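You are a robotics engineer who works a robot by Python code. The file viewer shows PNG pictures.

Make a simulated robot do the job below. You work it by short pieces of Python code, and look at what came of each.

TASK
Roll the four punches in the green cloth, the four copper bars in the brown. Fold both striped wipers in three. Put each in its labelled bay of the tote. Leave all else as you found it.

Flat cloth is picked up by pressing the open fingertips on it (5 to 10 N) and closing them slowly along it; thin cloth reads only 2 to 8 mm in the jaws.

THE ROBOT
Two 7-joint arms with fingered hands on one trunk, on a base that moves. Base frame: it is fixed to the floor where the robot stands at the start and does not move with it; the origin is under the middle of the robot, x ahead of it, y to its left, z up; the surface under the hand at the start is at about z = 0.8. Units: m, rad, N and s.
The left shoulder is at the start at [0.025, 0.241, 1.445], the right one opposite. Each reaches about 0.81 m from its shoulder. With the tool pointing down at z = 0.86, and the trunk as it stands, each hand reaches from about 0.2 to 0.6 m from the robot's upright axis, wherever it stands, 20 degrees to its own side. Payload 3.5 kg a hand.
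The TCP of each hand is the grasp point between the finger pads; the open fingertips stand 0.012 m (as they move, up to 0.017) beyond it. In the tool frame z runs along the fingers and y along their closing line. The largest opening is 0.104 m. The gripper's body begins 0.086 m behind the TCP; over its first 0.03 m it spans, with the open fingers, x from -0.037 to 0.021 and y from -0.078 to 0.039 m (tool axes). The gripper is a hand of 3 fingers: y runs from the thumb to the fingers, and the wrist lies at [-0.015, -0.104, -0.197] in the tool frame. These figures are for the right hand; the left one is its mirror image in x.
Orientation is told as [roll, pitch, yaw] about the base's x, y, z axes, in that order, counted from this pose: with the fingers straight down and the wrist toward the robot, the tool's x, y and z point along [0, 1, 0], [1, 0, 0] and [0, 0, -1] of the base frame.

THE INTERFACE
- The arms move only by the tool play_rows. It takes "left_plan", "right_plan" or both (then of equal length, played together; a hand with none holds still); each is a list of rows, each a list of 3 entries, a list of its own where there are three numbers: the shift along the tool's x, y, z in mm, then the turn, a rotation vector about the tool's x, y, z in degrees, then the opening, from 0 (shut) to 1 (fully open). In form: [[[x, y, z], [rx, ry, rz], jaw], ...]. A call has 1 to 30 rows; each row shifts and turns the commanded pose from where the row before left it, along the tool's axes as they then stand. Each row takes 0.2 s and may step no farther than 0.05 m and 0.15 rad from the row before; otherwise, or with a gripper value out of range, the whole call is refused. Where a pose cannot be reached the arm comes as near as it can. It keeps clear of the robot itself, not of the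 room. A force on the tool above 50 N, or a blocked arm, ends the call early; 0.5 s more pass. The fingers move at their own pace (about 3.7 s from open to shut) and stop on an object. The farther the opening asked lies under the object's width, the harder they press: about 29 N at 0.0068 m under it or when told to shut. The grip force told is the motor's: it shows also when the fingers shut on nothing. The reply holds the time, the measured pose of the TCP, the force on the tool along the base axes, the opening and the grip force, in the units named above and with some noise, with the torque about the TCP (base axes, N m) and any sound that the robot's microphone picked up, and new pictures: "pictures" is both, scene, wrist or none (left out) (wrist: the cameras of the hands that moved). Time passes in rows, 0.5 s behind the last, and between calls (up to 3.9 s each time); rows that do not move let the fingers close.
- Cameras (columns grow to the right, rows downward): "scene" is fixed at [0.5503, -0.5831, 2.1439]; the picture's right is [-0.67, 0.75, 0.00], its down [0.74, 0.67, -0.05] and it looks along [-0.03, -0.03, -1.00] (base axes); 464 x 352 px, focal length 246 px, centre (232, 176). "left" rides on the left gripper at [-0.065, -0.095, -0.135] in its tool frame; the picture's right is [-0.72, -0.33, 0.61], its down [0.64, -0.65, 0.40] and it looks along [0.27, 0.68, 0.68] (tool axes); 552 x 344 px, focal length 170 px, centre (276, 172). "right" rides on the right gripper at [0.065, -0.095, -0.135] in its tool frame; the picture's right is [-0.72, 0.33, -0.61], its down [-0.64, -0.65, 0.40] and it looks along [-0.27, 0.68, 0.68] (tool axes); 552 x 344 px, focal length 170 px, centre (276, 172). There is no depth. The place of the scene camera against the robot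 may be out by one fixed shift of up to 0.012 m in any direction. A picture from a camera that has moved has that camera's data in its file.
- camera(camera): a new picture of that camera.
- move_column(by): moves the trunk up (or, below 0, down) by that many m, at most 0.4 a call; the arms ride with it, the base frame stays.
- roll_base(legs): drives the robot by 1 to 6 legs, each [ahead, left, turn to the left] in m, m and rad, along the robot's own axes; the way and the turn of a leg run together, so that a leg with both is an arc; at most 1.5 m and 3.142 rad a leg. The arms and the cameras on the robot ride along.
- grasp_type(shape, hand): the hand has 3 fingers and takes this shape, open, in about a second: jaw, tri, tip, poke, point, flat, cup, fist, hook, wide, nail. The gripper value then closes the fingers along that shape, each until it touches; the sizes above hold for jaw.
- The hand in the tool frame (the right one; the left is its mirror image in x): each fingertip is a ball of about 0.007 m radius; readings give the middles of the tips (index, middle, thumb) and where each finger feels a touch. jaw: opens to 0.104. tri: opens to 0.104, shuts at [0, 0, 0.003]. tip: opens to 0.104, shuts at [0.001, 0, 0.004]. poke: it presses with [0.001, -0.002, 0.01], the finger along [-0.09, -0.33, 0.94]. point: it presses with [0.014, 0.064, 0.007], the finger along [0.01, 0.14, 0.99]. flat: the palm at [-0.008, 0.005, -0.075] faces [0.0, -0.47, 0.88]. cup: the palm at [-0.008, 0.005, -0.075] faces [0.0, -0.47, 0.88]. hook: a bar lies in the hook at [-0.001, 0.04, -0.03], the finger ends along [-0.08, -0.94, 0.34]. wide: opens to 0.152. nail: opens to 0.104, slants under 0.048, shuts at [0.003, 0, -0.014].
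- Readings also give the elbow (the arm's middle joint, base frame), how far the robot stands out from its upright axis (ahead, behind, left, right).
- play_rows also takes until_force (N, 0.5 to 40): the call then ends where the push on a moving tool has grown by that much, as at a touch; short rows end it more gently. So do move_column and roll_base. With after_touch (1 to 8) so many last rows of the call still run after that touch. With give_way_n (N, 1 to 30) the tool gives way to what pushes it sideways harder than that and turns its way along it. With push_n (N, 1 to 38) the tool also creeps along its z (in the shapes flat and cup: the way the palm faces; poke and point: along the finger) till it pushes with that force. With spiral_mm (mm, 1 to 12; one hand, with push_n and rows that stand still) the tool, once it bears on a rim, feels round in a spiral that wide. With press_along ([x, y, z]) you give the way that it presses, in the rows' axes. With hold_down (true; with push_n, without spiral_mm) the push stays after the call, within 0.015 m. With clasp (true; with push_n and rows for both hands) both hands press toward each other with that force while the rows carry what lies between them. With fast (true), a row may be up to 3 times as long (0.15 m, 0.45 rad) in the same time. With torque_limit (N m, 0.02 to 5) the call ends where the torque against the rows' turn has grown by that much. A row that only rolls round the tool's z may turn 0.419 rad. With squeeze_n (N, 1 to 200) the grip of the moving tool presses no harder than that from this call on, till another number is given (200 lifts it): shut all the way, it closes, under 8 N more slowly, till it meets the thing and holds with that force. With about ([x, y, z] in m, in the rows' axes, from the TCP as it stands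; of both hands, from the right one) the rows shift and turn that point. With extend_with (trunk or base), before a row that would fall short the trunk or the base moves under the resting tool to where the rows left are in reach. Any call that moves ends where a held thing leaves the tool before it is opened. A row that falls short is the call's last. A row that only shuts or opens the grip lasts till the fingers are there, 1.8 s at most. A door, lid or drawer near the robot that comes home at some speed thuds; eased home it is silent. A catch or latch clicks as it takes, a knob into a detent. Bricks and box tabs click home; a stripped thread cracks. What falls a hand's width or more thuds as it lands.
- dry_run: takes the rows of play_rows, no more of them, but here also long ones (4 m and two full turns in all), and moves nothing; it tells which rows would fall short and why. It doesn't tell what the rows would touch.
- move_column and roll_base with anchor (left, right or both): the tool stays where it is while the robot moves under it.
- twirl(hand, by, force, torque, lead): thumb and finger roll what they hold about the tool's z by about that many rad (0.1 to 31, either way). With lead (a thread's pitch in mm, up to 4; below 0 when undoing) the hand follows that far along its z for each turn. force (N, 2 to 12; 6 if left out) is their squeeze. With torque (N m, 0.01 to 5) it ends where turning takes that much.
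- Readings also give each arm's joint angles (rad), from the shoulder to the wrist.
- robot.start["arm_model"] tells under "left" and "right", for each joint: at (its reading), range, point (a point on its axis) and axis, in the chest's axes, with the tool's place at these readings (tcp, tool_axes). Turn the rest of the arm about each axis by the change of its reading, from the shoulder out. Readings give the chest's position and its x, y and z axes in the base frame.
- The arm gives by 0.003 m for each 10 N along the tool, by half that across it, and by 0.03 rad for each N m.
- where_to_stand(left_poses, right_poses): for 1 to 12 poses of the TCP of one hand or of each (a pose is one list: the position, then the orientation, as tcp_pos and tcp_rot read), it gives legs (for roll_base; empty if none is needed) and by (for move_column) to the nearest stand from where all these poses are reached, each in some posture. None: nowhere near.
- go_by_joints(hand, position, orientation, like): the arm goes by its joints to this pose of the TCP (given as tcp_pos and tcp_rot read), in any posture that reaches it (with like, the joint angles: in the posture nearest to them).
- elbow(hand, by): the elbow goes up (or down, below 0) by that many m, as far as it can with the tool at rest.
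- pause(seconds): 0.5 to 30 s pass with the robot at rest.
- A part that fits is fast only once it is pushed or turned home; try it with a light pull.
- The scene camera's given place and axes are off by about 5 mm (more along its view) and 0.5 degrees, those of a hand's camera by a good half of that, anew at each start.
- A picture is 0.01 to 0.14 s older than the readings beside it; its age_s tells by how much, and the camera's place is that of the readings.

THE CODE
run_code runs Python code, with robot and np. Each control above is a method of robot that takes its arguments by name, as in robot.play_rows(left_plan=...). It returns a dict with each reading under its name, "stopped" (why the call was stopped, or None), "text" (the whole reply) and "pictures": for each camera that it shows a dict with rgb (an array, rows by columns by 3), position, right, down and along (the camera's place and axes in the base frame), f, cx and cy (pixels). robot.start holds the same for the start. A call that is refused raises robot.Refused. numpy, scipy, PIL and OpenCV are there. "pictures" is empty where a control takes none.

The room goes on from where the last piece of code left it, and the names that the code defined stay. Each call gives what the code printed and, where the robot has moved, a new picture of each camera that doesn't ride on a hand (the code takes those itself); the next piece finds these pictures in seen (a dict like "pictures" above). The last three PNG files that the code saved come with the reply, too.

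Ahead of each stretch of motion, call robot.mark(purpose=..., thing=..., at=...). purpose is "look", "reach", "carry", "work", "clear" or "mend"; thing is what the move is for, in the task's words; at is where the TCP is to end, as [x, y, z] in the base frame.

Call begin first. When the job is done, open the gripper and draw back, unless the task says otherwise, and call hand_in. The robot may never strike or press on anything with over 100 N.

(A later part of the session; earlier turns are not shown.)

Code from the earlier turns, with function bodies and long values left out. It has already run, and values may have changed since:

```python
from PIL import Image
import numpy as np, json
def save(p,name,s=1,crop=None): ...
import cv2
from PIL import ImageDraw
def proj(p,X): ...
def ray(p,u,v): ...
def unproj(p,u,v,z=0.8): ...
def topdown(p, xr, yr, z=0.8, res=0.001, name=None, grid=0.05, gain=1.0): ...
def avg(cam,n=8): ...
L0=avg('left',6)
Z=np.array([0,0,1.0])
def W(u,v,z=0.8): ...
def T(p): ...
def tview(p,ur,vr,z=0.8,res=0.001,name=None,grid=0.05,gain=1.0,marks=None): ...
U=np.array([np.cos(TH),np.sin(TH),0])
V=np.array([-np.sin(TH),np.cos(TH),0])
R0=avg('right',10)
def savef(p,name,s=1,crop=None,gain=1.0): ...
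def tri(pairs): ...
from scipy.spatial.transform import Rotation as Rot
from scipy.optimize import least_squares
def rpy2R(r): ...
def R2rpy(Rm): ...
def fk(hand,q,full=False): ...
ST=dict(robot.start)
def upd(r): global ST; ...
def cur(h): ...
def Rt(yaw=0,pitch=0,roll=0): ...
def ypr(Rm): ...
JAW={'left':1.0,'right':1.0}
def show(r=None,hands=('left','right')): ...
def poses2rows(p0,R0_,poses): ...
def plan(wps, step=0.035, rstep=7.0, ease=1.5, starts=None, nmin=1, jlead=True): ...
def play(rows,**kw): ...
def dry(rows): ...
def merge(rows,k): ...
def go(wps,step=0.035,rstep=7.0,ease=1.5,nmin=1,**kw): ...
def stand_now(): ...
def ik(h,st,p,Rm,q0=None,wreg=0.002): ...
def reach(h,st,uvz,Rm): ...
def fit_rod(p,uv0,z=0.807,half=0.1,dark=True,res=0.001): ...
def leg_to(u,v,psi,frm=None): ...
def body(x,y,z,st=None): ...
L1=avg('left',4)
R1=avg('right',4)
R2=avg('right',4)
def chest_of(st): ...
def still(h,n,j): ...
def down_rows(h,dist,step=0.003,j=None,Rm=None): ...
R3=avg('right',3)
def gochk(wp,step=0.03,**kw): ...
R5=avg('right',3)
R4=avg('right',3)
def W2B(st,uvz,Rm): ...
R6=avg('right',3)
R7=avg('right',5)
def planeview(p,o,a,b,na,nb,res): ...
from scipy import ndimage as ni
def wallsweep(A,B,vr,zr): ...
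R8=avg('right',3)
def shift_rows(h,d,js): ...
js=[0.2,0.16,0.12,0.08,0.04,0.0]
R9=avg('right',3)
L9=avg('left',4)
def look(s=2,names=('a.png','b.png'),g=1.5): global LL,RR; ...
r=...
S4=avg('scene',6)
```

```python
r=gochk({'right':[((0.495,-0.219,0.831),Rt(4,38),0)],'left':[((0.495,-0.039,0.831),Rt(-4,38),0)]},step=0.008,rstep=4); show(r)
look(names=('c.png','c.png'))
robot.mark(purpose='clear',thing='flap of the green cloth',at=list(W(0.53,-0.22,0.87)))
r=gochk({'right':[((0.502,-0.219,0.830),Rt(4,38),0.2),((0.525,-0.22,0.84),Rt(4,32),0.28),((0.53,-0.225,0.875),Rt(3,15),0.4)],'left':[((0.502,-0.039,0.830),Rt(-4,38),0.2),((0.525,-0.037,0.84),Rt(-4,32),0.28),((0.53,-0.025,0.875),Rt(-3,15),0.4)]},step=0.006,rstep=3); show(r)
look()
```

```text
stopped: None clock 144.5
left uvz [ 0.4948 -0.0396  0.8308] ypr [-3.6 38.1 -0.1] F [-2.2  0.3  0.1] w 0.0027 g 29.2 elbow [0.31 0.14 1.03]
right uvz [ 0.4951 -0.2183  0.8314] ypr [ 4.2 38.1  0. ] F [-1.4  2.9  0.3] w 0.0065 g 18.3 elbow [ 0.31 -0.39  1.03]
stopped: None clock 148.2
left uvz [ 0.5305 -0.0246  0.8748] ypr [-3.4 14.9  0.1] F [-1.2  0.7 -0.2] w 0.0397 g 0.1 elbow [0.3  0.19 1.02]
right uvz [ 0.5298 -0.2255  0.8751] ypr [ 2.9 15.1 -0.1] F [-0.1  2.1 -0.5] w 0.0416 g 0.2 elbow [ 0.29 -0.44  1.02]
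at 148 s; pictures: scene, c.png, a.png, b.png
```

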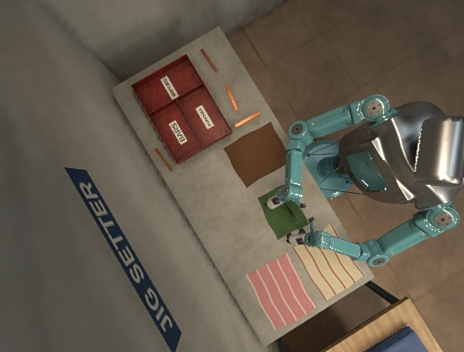

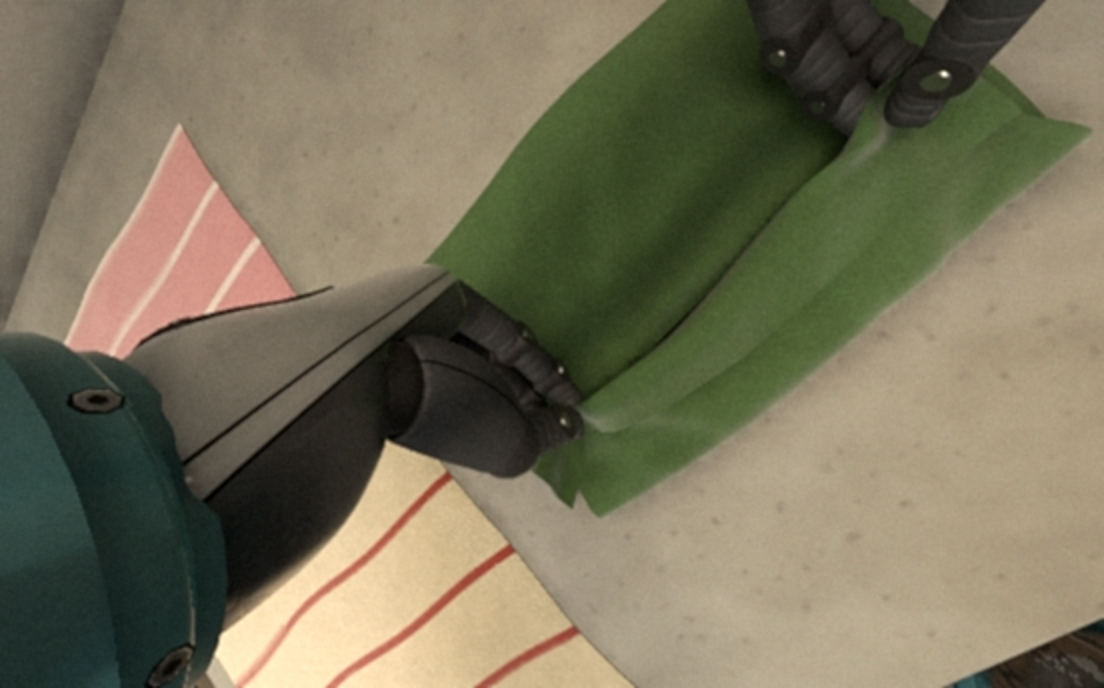

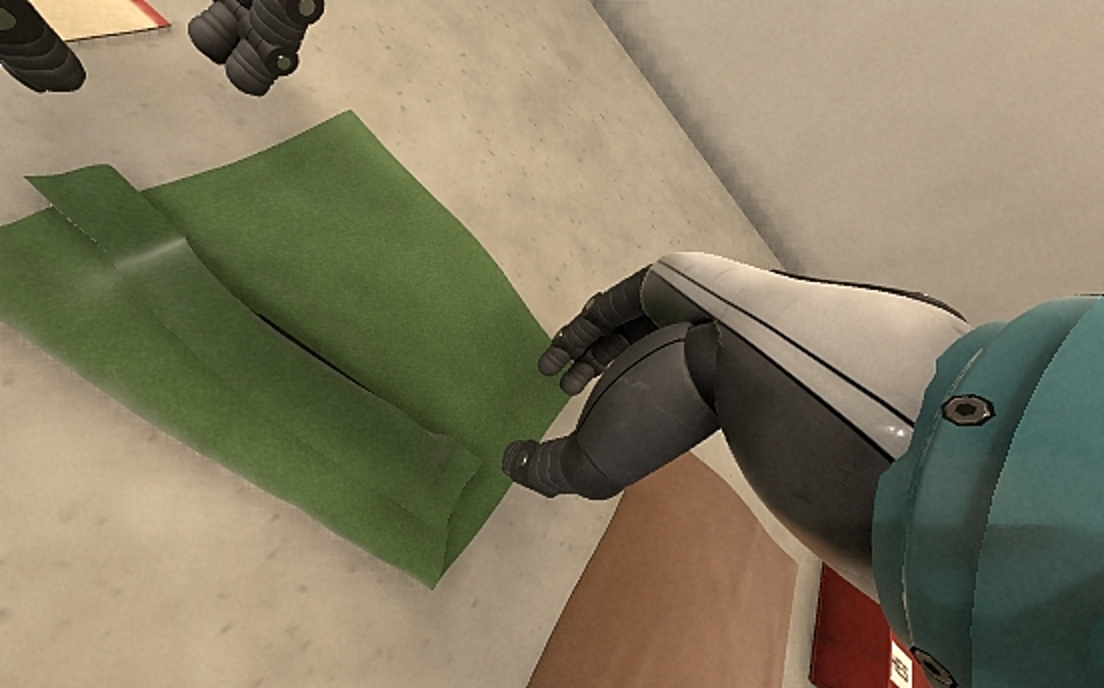

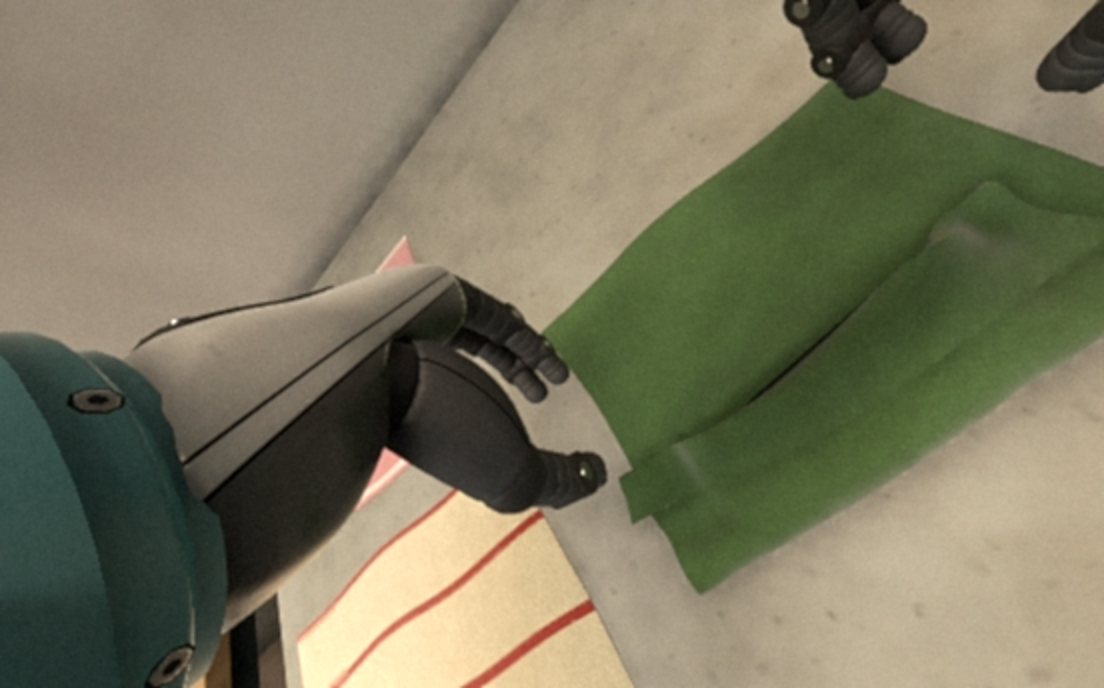

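```python
tview(RR,(0.38,0.68),(-0.32,0.04),z=0.815,res=0.0004,name='a.png',gain=1.7,grid=0.02)
tview(LL,(0.38,0.68),(-0.32,0.04),z=0.815,res=0.0004,name='b.png',gain=1.9,grid=0.02)
savef(RR,'c.png',4,(0,60,290,310),1.9)
```

```text
at 148 s; pictures: a.png, b.png, c.png
```

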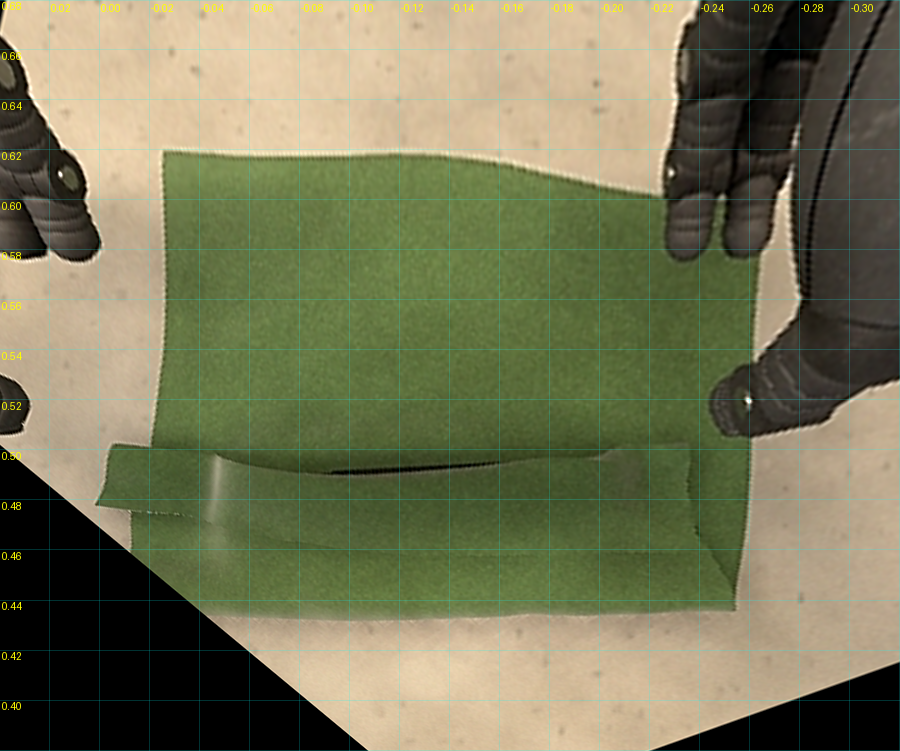

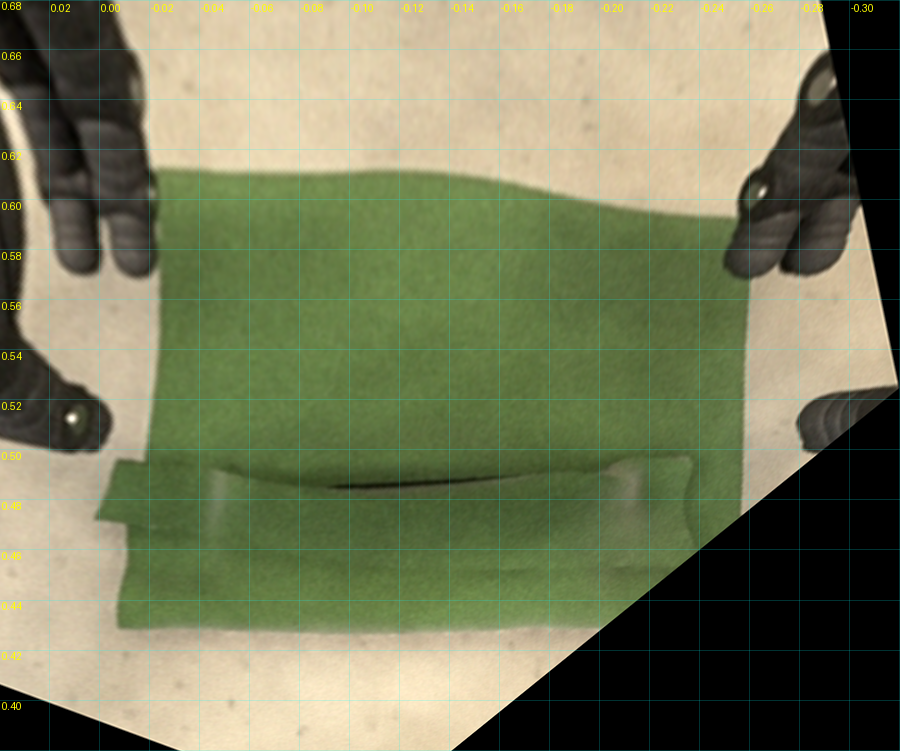

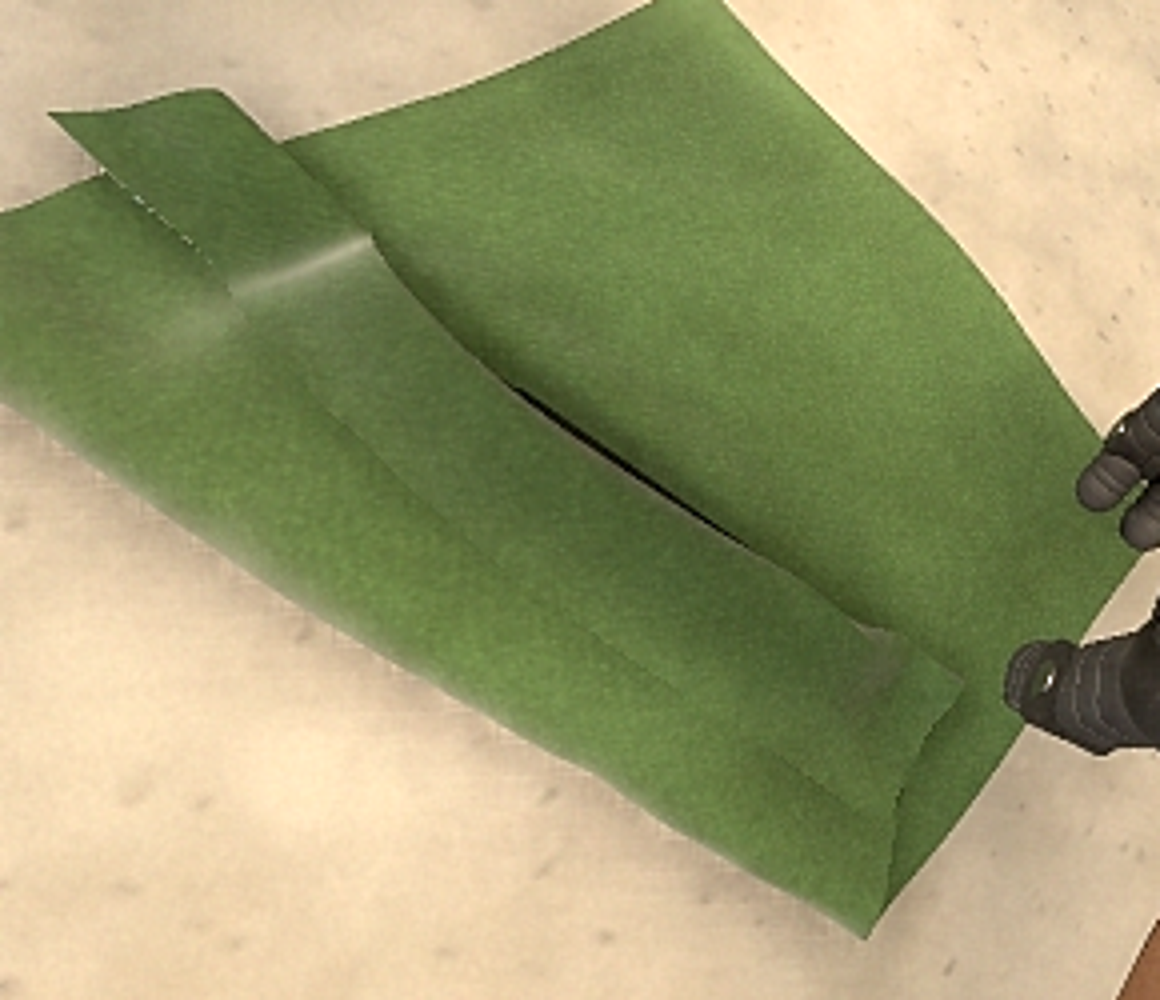

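```python
wp={'right':[((0.475,-0.195,0.862),Rt(2,4,14),0.76),((0.460,-0.182,0.818),Rt(1,0,18),0.76)],'left':[((0.475,-0.085,0.862),Rt(0,4,-14),0.76),((0.459,-0.102,0.818),Rt(1,0,-18),0.76)]}
rows,_=plan(wp,step=0.015,rstep=4); print(len(rows['left']),dry(rows)['text'])
```

```text
11 every row is in reach
left fingertips at the last pose, as now bent (base frame): [[0.433, -0.247, 0.816], [0.437, -0.231, 0.811], [0.381, -0.226, 0.815]]
right fingertips at the last pose, as now bent (base frame): [[0.415, -0.31, 0.816], [0.41, -0.325, 0.81], [0.359, -0.3, 0.815]]
at 148 s; pictures: scene
```

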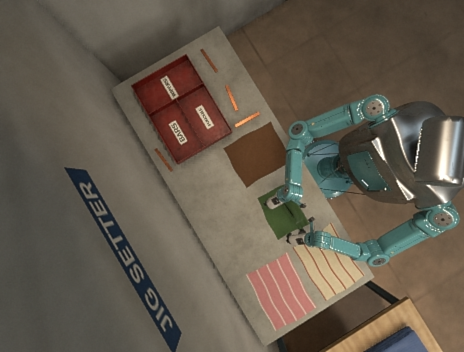

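```python
robot.mark(purpose='reach',thing='covered punches',at=list(W(0.46,-0.182,0.813)))
for h in ('right','left'):
    r=upd(robot.grasp_type(shape='tip',hand=h)); JAW[h]=0.76
r=gochk(wp,step=0.015,rstep=4); show(r); print(ST['right_fingertips'],ST['left_fingertips'])
look()
```

```text
stopped: None clock 152.7
left uvz [ 0.4592 -0.1022  0.818 ] ypr [  1.1   0.  -17.8] F [ 0.6  0.1 -0.4] w 0.0794 g 0.0 elbow [0.21 0.2  0.95]
right uvz [ 0.4603 -0.1816  0.8175] ypr [ 0.7  0.  18.1] F [0.3 0.5 0.9] w 0.0786 g 0.1 elbow [ 0.19 -0.48  0.95]
[[-0.0004, 0.0478, 0.0042], [-0.0085, -0.0046, -0.0471], [0.0, -0.048, 0.0026]] [[-0.0014, 0.046, 0.0036], [0.009, -0.0033, -0.047], [-0.0006, -0.0484, 0.0037]]
at 153 s; pictures: scene, a.png, b.png
```

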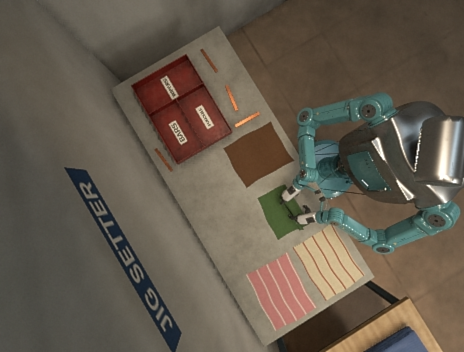

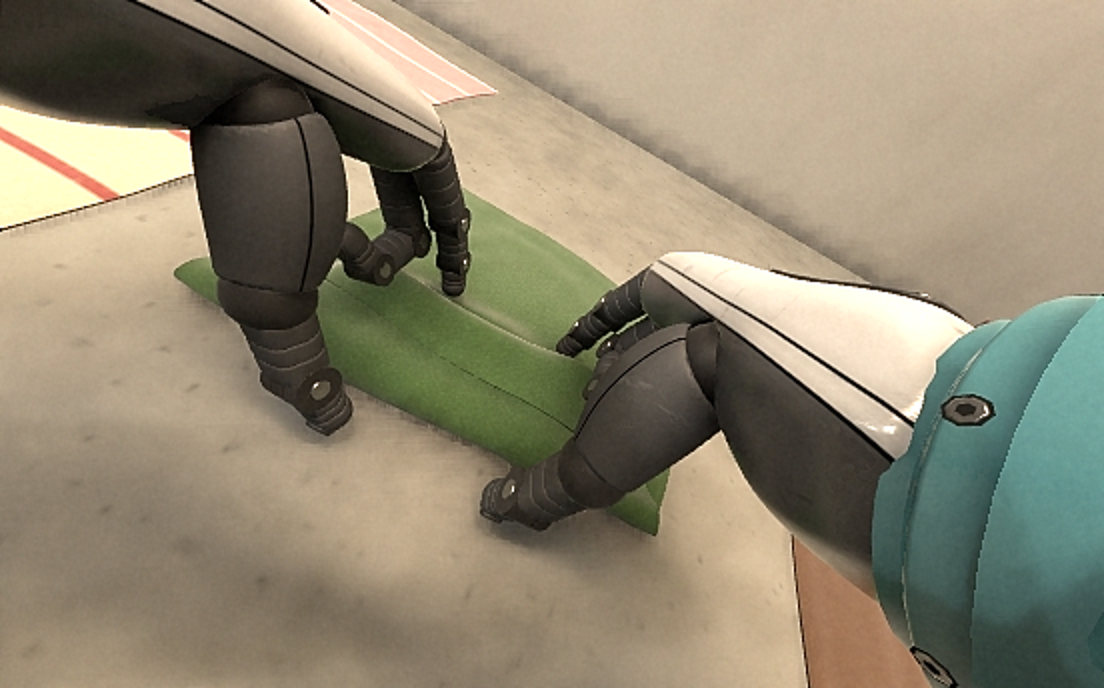

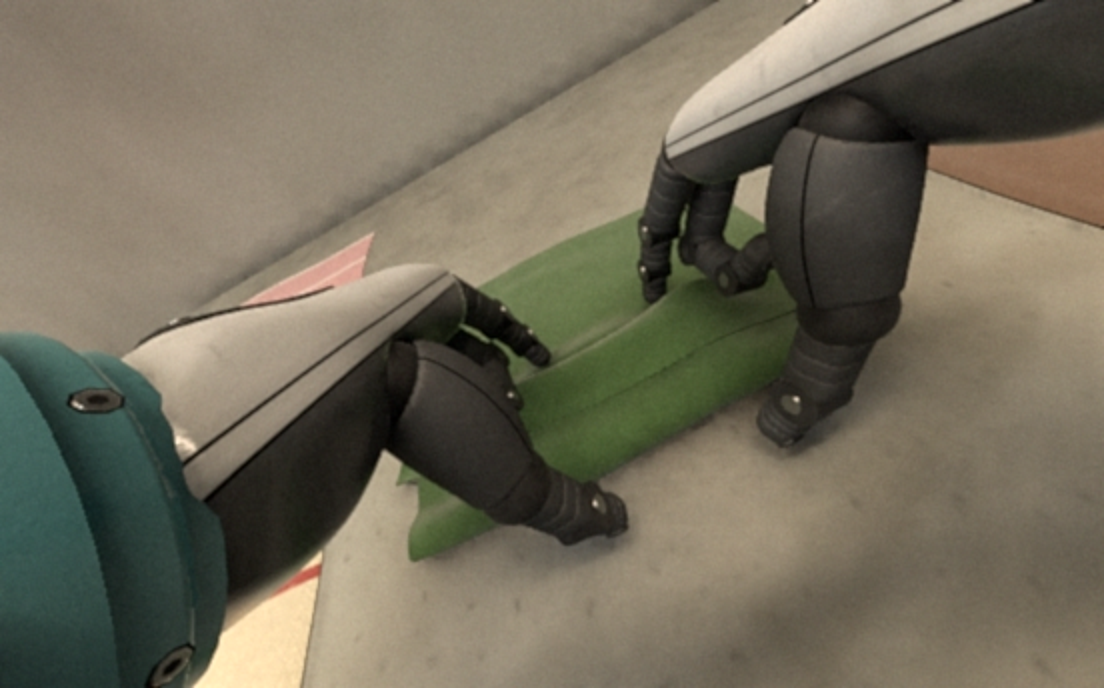

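```python
robot.mark(purpose='work',thing='gather the punches under the flap',at=list(W(0.46,-0.182,0.82)))
r=gochk({'right':[((0.460,-0.182,0.8135),None,0.74)],'left':[((0.459,-0.102,0.8135),None,0.74)]},step=0.004); show(r)
js=list(np.linspace(0.74,0.42,9)[1:])
r=play({h:shift_rows(h,(0,0,0.0),js) for h in ('left','right')},squeeze_n=10); show(r); print(ST['right_fingertips'],ST['left_fingertips'],r.get('right_touch'),r.get('left_touch'))
look()
```

```text
stopped: None clock 153.7
left uvz [ 0.4591 -0.1023  0.8135] ypr [  1.1   0.  -17.8] F [ 0.1 -0.1 -1.3] w 0.0775 g 0.0 elbow [0.21 0.2  0.95]
right uvz [ 0.4604 -0.1818  0.8136] ypr [ 0.7  0.1 18. ] F [0.6 0.3 1. ] w 0.0767 g 0.0 elbow [ 0.19 -0.48  0.95]
stopped: None clock 155.9
left uvz [ 0.4594 -0.1023  0.8135] ypr [  1.2   0.  -17.8] F [ 1.4 -0.3 -1.4] w 0.051 g 9.6 elbow [0.21 0.2  0.95]
right uvz [ 0.4604 -0.1817  0.8138] ypr [ 0.7  0.2 18.1] F [0.2 0.5 1.2] w 0.0524 g 10.1 elbow [ 0.19 -0.48  0.95]
[[-0.0002, 0.0337, 0.0042], [-0.0086, -0.0032, -0.0576], [-0.0002, -0.0333, 0.0028]] [[-0.0001, 0.0322, 0.0037], [0.0091, -0.0029, -0.0579], [-0.0002, -0.0341, 0.0032]] [[-0.0001, 0.0304, 0.0037], None, None] [[0.0002, 0.0279, 0.0039], None, [-0.0002, -0.0282, 0.0028]]
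at 156 s; pictures: scene, a.png, b.png
```

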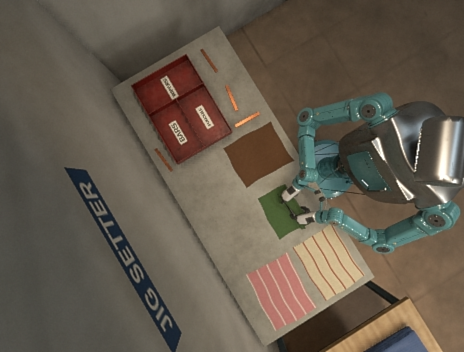

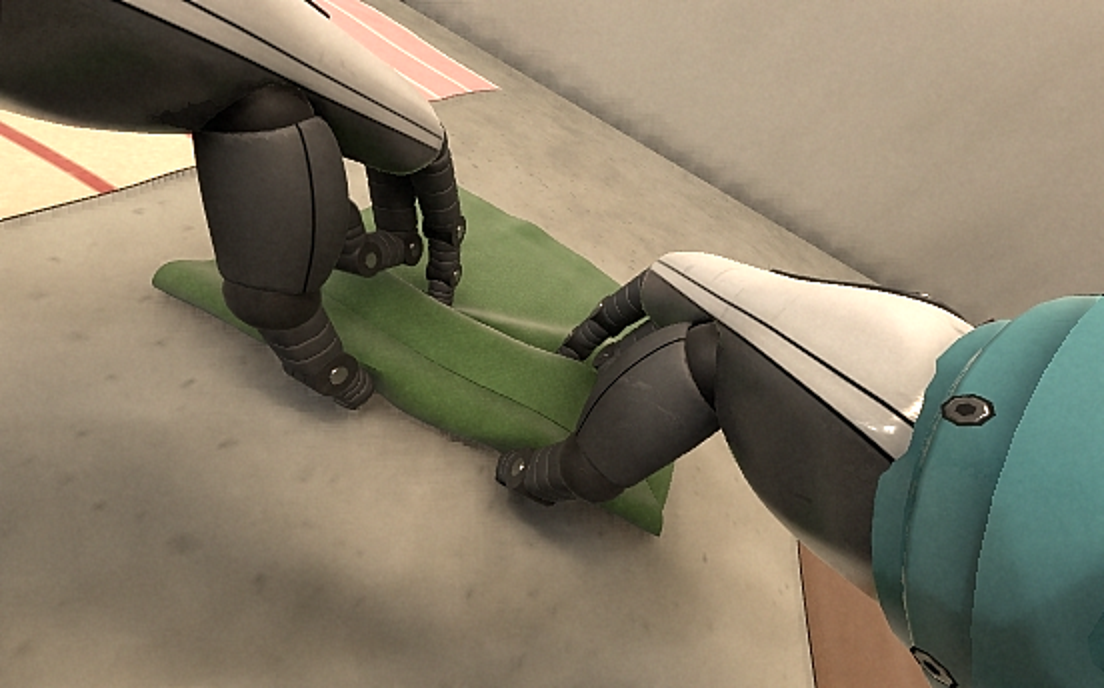

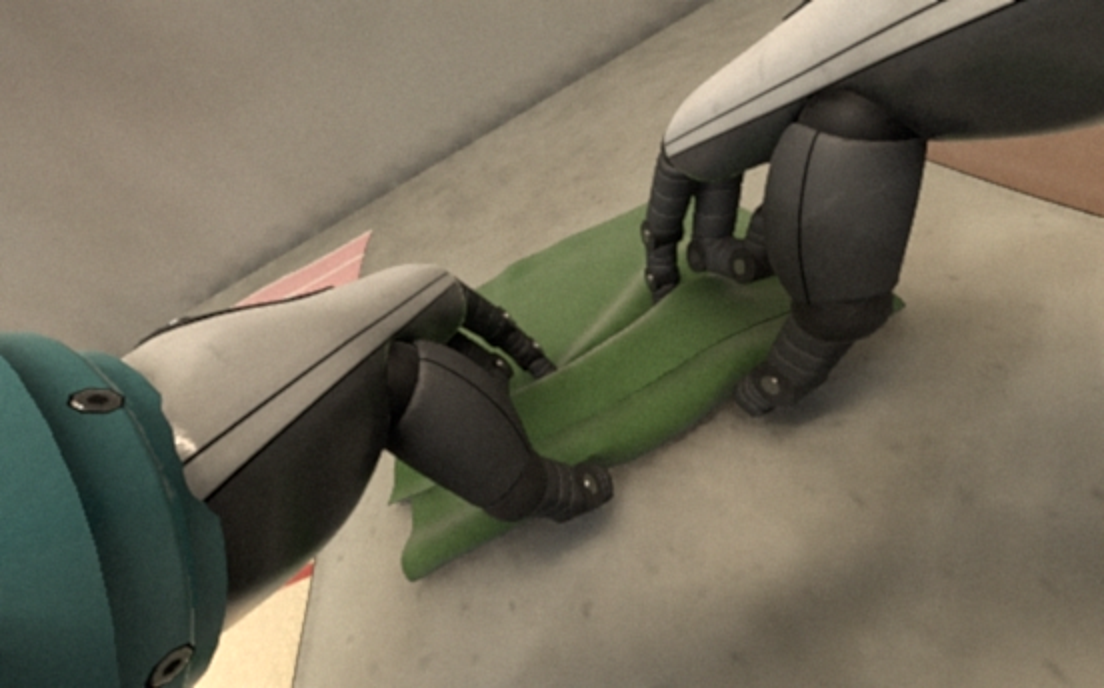

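```python
js=list(np.linspace(0.42,0.22,7)[1:])
r=play({h:shift_rows(h,(0,0,0.007),js) for h in ('left','right')},squeeze_n=16); show(r); print(ST['right_fingertips'],ST['left_fingertips'],r.get('right_touch'),r.get('left_touch'))
look()
```

```text
stopped: stopped in row 5 (left hand): the held thing left the tool; the commanded pose is now the measured one clock 162.0
left uvz [ 0.4616 -0.1027  0.8262] ypr [  1.2  -0.4 -18.5] F [-0.6  0.1  1.4] w 0.0294 g 4.5 elbow [0.21 0.2  0.95]
right uvz [ 0.462  -0.1821  0.8255] ypr [ 0.7 -0.3 18.4] F [1.5 0.9 3.4] w 0.03 g 5.3 elbow [ 0.2  -0.48  0.95]
[[0.0014, 0.0189, 0.0031], [-0.0088, -0.004, -0.0552], [0.0024, -0.0161, 0.0014]] [[-0.0007, 0.0163, 0.0033], [0.0088, -0.0042, -0.055], [-0.0005, -0.0198, 0.0023]] [[0.0006, 0.0151, 0.0064], None, [-0.0041, -0.0182, 0.0098]] [[-0.0001, 0.0118, 0.0059], None, [0.0039, -0.0225, 0.0115]]
at 162 s; pictures: scene, a.png, b.png
```

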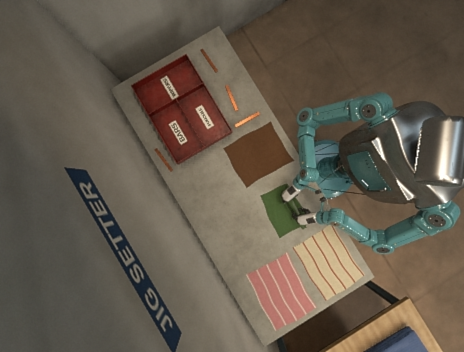

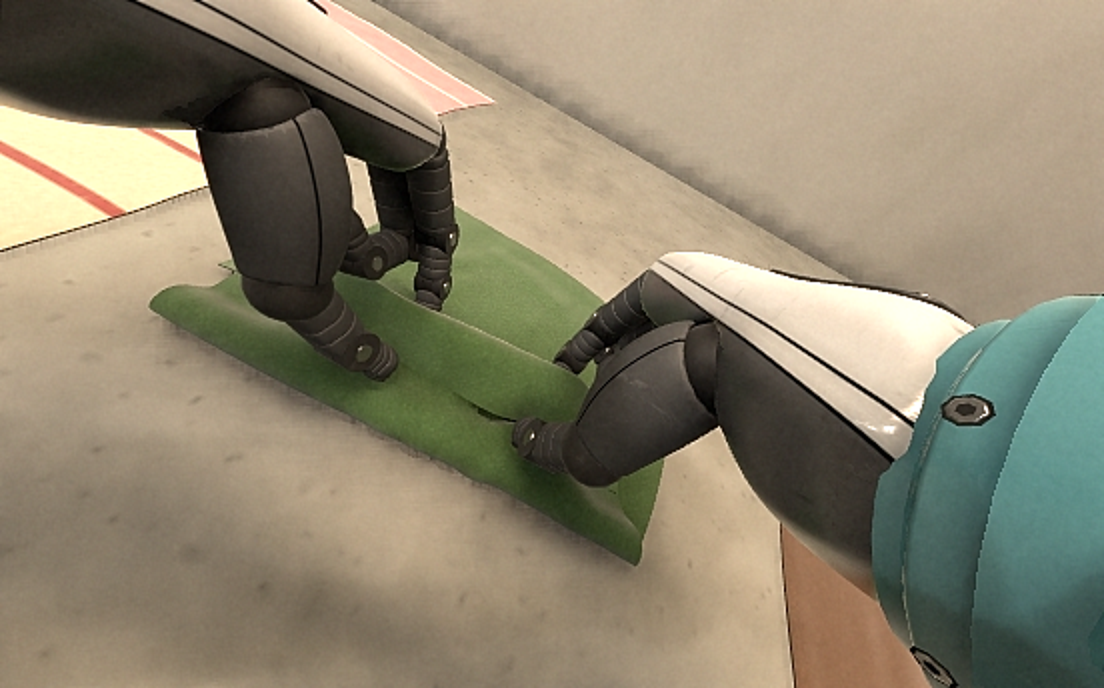

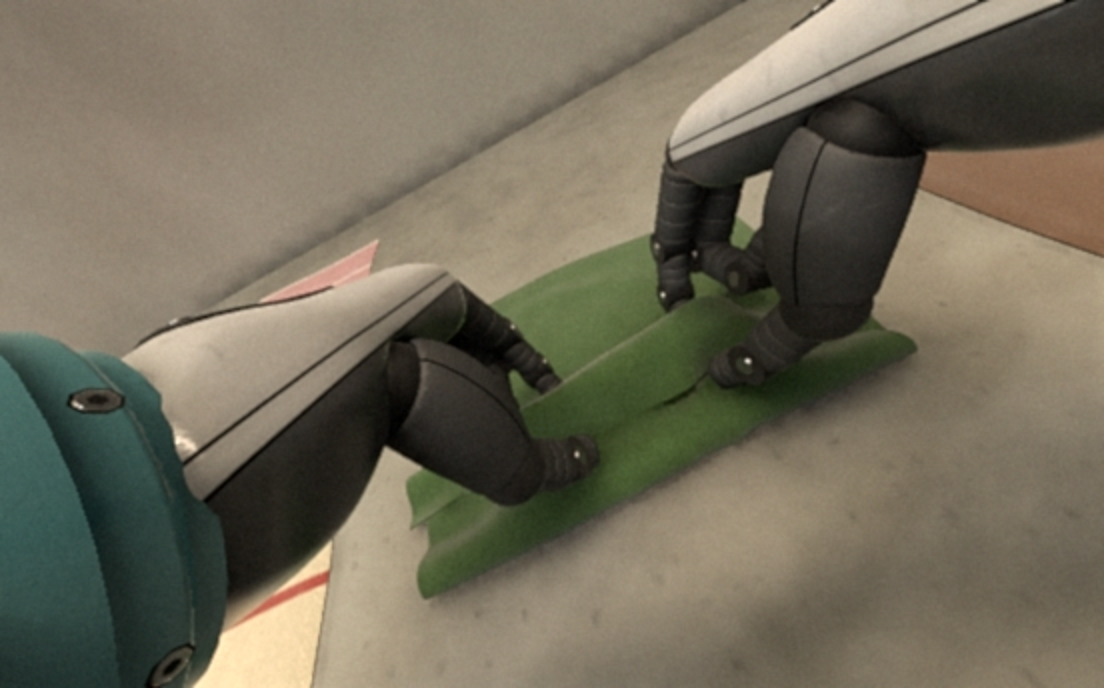

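```python
VIEWS=[('left',L0,0),('left',L1,0),('left',L9,1),('left',LL,2),('right',R0,0),('right',R1,0),('right',R2,0),('right',R3,0),('right',R4,0),('right',R5,0),('right',R6,0),('right',R7,0),('right',R8,0),('right',R9,1),('right',RR,2)]
def corr(p,d):
    q=dict(p); C=np.array([p['right'],p['down'],p['along']]).T
    q['position']=np.asarray(p['position'])+C@d[:3]; C2=C@Rot.from_rotvec(d[3:6]).as_matrix()
    q['right'],q['down'],q['along']=C2.T; return q
def hmask(h):
    m=np.ones((344,552),np.uint8); poly=np.array([[225,290],[235,220],[265,150],[325,118],[552,140],[552,344],[420,344],[360,240],[300,260]])
    if h=='left': poly=poly*[-1,1]+[552,0]
    cv2.fillPoly(m,[poly.astype(np.int32)],0); m[:3]=0;m[-3:]=0;m[:,:3]=0;m[:,-3:]=0; return m
ur,vr,res=(0.28,0.99),(-1.2,0.42),0.001
TV=[]
for h,p,e in VIEWS:
    g=tview(p,ur,vr,z=0.8005,res=res,grid=0).astype(np.float32).mean(2)
    q=dict(p); q['rgb']=np.repeat(hmask(h)[...,None]*255,3,2); m=tview(q,ur,vr,z=0.8005,res=res,grid=0)[...,0]>200
    us=np.arange(ur[1],ur[0],-res)[:,None]; vs=np.arange(vr[1],vr[0],-res)[None]; o=T(p['position'])
    m&=np.hypot(us-o[0],vs-o[1])<2.0*(o[2]-0.8)
    if e>0 or p is R4: m&=~((us<0.66)&(vs<0.03)&(vs>-0.29))
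    m&=~((us>0.5)&(vs<-0.62)&(us<0.91))
    g=np.log(g+10); TV.append((ni.gaussian_filter(g,1.5)-ni.gaussian_filter(g,8),ni.binary_erosion(m,iterations=22)))
MATCH=[]
for i in range(len(VIEWS)):
    for j in range(i+1,len(VIEWS)):
        m=(TV[i][1]&TV[j][1]).astype(np.uint8)
        if m.sum()<500: continue
        pts=cv2.goodFeaturesToTrack(TV[i][0],40,0.01,15,mask=m,blockSize=9)
        if pts is None: continue
        for (c,r_) in pts[:,0].astype(int):
            if min(c,r_)<28 or r_>m.shape[0]-28 or c>m.shape[1]-28: continue
            a=TV[i][0][r_-14:r_+15,c-14:c+15]; b=TV[j][0][r_-26:r_+27,c-26:c+27]
            cc=cv2.matchTemplate(b,a,cv2.TM_CCOEFF_NORMED); y,x=np.unravel_index(cc.argmax(),cc.shape)
            if cc.max()<0.82 or min(x,y)<1 or max(x,y)>23: continue
            hx=2*cc[y,x]-cc[y,x-1]-cc[y,x+1]; hy=2*cc[y,x]-cc[y-1,x]-cc[y+1,x]
            if min(hx,hy)<0.012: continue
            dx=x-12+0.5*(cc[y,x+1]-cc[y,x-1])/hx; dy=y-12+0.5*(cc[y+1,x]-cc[y-1,x])/hy
            MATCH.append((i,j,proj(VIEWS[i][1],W(ur[1]-r_*res,vr[1]-c*res,0.8005))[0],proj(VIEWS[j][1],W(ur[1]-(r_+dy)*res,vr[1]-(c+dx)*res,0.8005))[0]))
from collections import Counter
print(len(MATCH),Counter((m[0],m[1]) for m in MATCH))
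def resid(x):
    Q=[corr(p,x[:6] if h=='left' else x[6:]) for h,p,e in VIEWS]
    return np.r_[np.concatenate([(unproj(Q[i],*a,0.8005)-unproj(Q[j],*b,0.8005))[:2] for i,j,a,b in MATCH])/0.001, x/np.tile([.003]*3+[.006]*3,2)]
s=least_squares(resid,np.zeros(12),loss='soft_l1'); print(np.round(s.x*1000,1),np.median(abs(resid(np.zeros(12)))),np.median(abs(s.fun)))
CAL={'left':s.x[:6],'right':s.x[6:]}
```

```text
108 Counter({(4, 5): 14, (0, 1): 11, (0, 4): 10, (4, 6): 10, (0, 5): 9, (1, 4): 8, (1, 5): 7, (0, 8): 6, (1, 8): 6, (5, 8): 4, (6, 7): 4, (4, 9): 3, (8, 14): 3, (0, 14): 2, (4, 8): 2, (6, 9): 2, (0, 2): 1, (1, 14): 1, (4, 14): 1, (5, 6): 1, (7, 9): 1, (9, 10): 1, (11, 12): 1})
[ 1.1 -1.2  3.5  0.7 -5.5  0.3 -2.3  4.   3.8  2.5 -2.6  2. ] 4.026477674947543 0.4350879909185007
at 162 s; pictures: none, as the robot has not moved
```

```python
def cal(h,p): return corr(p,CAL[h])
def look(s=2,names=('a.png','b.png'),g=1.5,n=(4,8)):
    global RR,LL
    RR=cal('right',avg('right',n[0])); LL=cal('left',avg('left',n[1]))
    if names: savef(RR,names[0],s,None,g); savef(LL,names[1],s,None,g)
def stereo(A,B,ur,vr,zs=np.arange(0.797,0.85,0.001),res=0.0006,win=5,name='c.png',sb=1.0):
    best=[]; A2=dict(A); A2['rgb']=cv2.GaussianBlur(np.asarray(A['rgb'],np.float32),(0,0),0.7)
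    def tv(p,z):
        us=np.arange(ur[1],ur[0],-res); vs=np.arange(vr[1],vr[0],-res); a,b=np.meshgrid(us,vs,indexing='ij')
        uv,zz=proj(p,a[...,None]*U+b[...,None]*V+z*Z)
        g=np.log(cv2.remap(np.asarray(p['rgb'],np.float32).mean(2),(uv[...,0]-0.5).astype(np.float32),(uv[...,1]-0.5).astype(np.float32),cv2.INTER_LINEAR)+5)
        return ni.gaussian_filter(g,sb)-ni.gaussian_filter(g,4*sb)
    for z in zs:
        a=tv(A2,z); b=tv(B,z); f=lambda x: ni.gaussian_filter(x,win)
        best.append(f(a*b)/np.sqrt(f(a*a)*f(b*b)+1e-12))
    best=np.array(best); H=zs[best.argmax(0)]; Q=best.max(0)
    im=cv2.applyColorMap(np.clip((H-0.8)/0.04*255,0,255).astype(np.uint8),cv2.COLORMAP_JET)[...,::-1].copy(); im[Q<0.45]=0
    I=Image.fromarray(im).resize((im.shape[1]*2,im.shape[0]*2),Image.NEAREST); d=ImageDraw.Draw(I,'RGBA')
    for x in np.arange(np.ceil(ur[0]/.02)*.02,ur[1],.02): r_=(ur[1]-x)/res*2; d.line([(0,r_),(I.width,r_)],fill=(255,255,255,70)); d.text((2,r_),f'{x:.2f}',fill='white')
    for y in np.arange(np.ceil(vr[0]/.02)*.02,vr[1],.02): c=(vr[1]-y)/res*2; d.line([(c,0),(c,I.height)],fill=(255,255,255,70)); d.text((c,2),f'{y:.2f}',fill='white')
    if name: I.save(name)
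    return H,Q,np.arange(ur[1],ur[0],-res),np.arange(vr[1],vr[0],-res)
def profile(HQ,v,dv=0.008,du=0.004):
    H,Q,us,vs=HQ; out=[]
    for u in np.arange(us[-1]+du,us[0],du):
        m=(abs(us-u)<du/2)[:,None]&(abs(vs-v)<dv)[None]&(Q>0.45)
        out.append(f'{u:.3f}:{(np.median(H[m])-0.8)*1000:.0f}' if m.sum()>8 else f'{u:.3f}:-')
    print(v,' '.join(out))
look(names=None)
HQ=stereo(RR,LL,(0.40,0.56),(-0.28,0.02)); profile(HQ,-0.14); profile(HQ,-0.125)
tview(RR,(0.40,0.56),(-0.28,0.02),z=0.812,res=0.0003,name='a.png',gain=1.7,grid=0.02)
tview(LL,(0.40,0.56),(-0.28,0.02),z=0.812,res=0.0003,name='b.png',gain=1.9,grid=0.02)
```

```text
-0.14 0.404:27 0.408:19 0.412:34 0.416:27 0.420:18 0.424:12 0.428:16 0.432:18 0.436:18 0.440:17 0.444:23 0.448:21 0.452:18 0.456:12 0.460:32 0.464:38 0.468:37 0.472:34 0.476:32 0.480:30 0.484:29 0.488:26 0.492:23 0.496:19 0.500:15 0.504:11 0.508:6 0.512:3 0.516:43 0.520:48 0.524:46 0.528:45 0.532:48 0.536:46 0.540:43 0.544:40 0.548:37 0.552:35 0.556:35
-0.125 0.404:36 0.408:21 0.412:15 0.416:26 0.420:13 0.424:7 0.428:-3 0.432:17 0.436:17 0.440:16 0.444:14 0.448:13 0.452:22 0.456:32 0.460:34 0.464:36 0.468:35 0.472:32 0.476:31 0.480:29 0.484:28 0.488:25 0.492:22 0.496:18 0.500:14 0.504:11 0.508:19 0.512:16 0.516:15 0.520:47 0.524:43 0.528:42 0.532:43 0.536:44 0.540:42 0.544:39 0.548:37 0.552:35 0.556:35
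at 162 s; pictures: c.png, a.png, b.png
```

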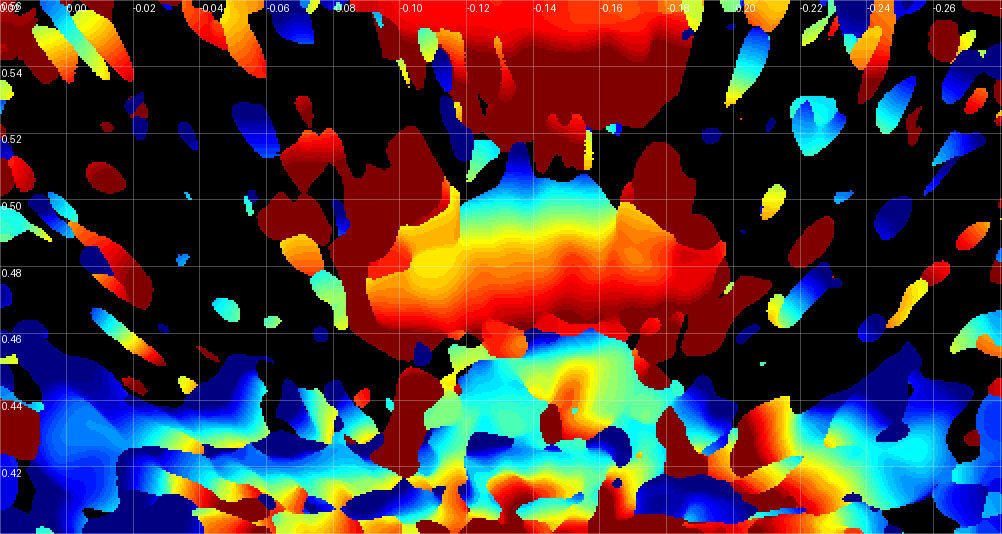

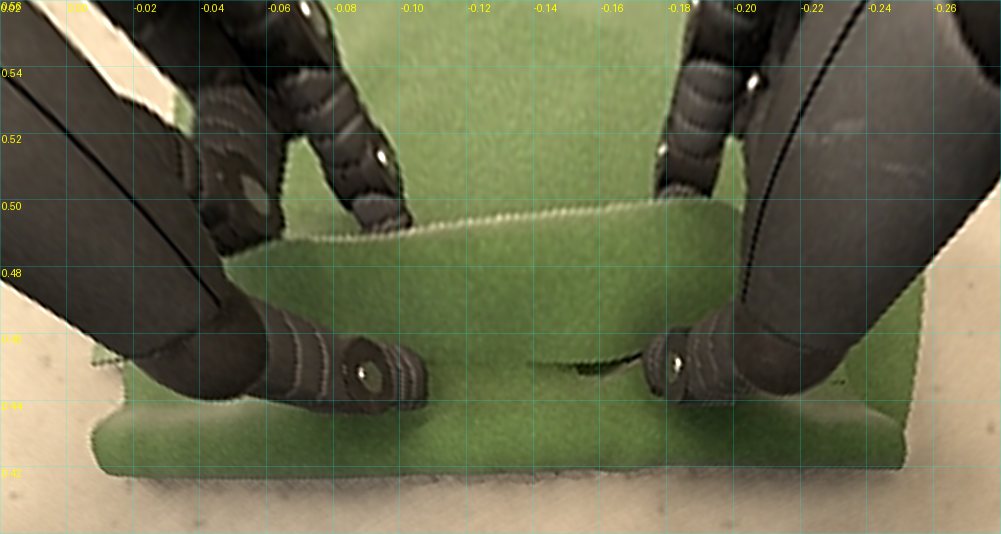

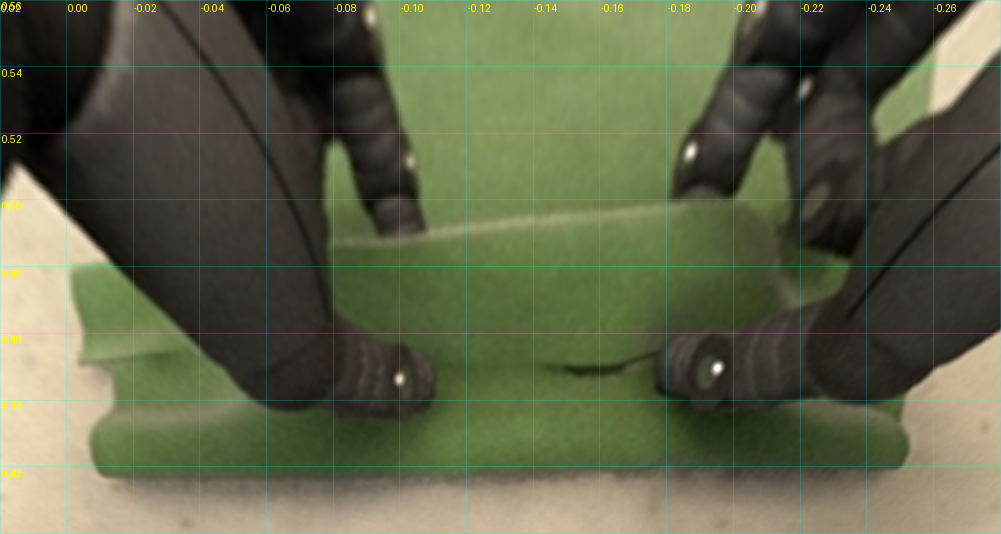

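```python
js=[0.25,0.21,0.17,0.13,0.13]
r=play({h:shift_rows(h,(-0.007,0,0.001),js) for h in ('left','right')},squeeze_n=8); show(r); print(ST['right_fingertips'],ST['left_fingertips'],r.get('right_touch'),r.get('left_touch'))
look()
```

```text
stopped: None clock 163.8
left uvz [ 0.4544 -0.1021  0.8263] ypr [  1.2  -0.5 -18.4] F [2.2 0.8 1.6] w 0.017 g 5.0 elbow [0.21 0.21 0.95]
right uvz [ 0.455  -0.1815  0.8266] ypr [ 0.7 -0.4 18.4] F [1.8 0.  3.1] w 0.0213 g 5.2 elbow [ 0.19 -0.48  0.95]
[[0.0012, 0.017, 0.004], [-0.0088, -0.0031, -0.0533], [0.0013, -0.0147, 0.002]] [[-0.0008, 0.0109, 0.003], [0.0088, -0.0027, -0.0555], [-0.0008, -0.0138, 0.0024]] [[-0.0001, 0.0128, 0.0073], None, None] [[-0.0001, 0.0071, 0.0061], None, None]
at 164 s; pictures: scene, a.png, b.png
```

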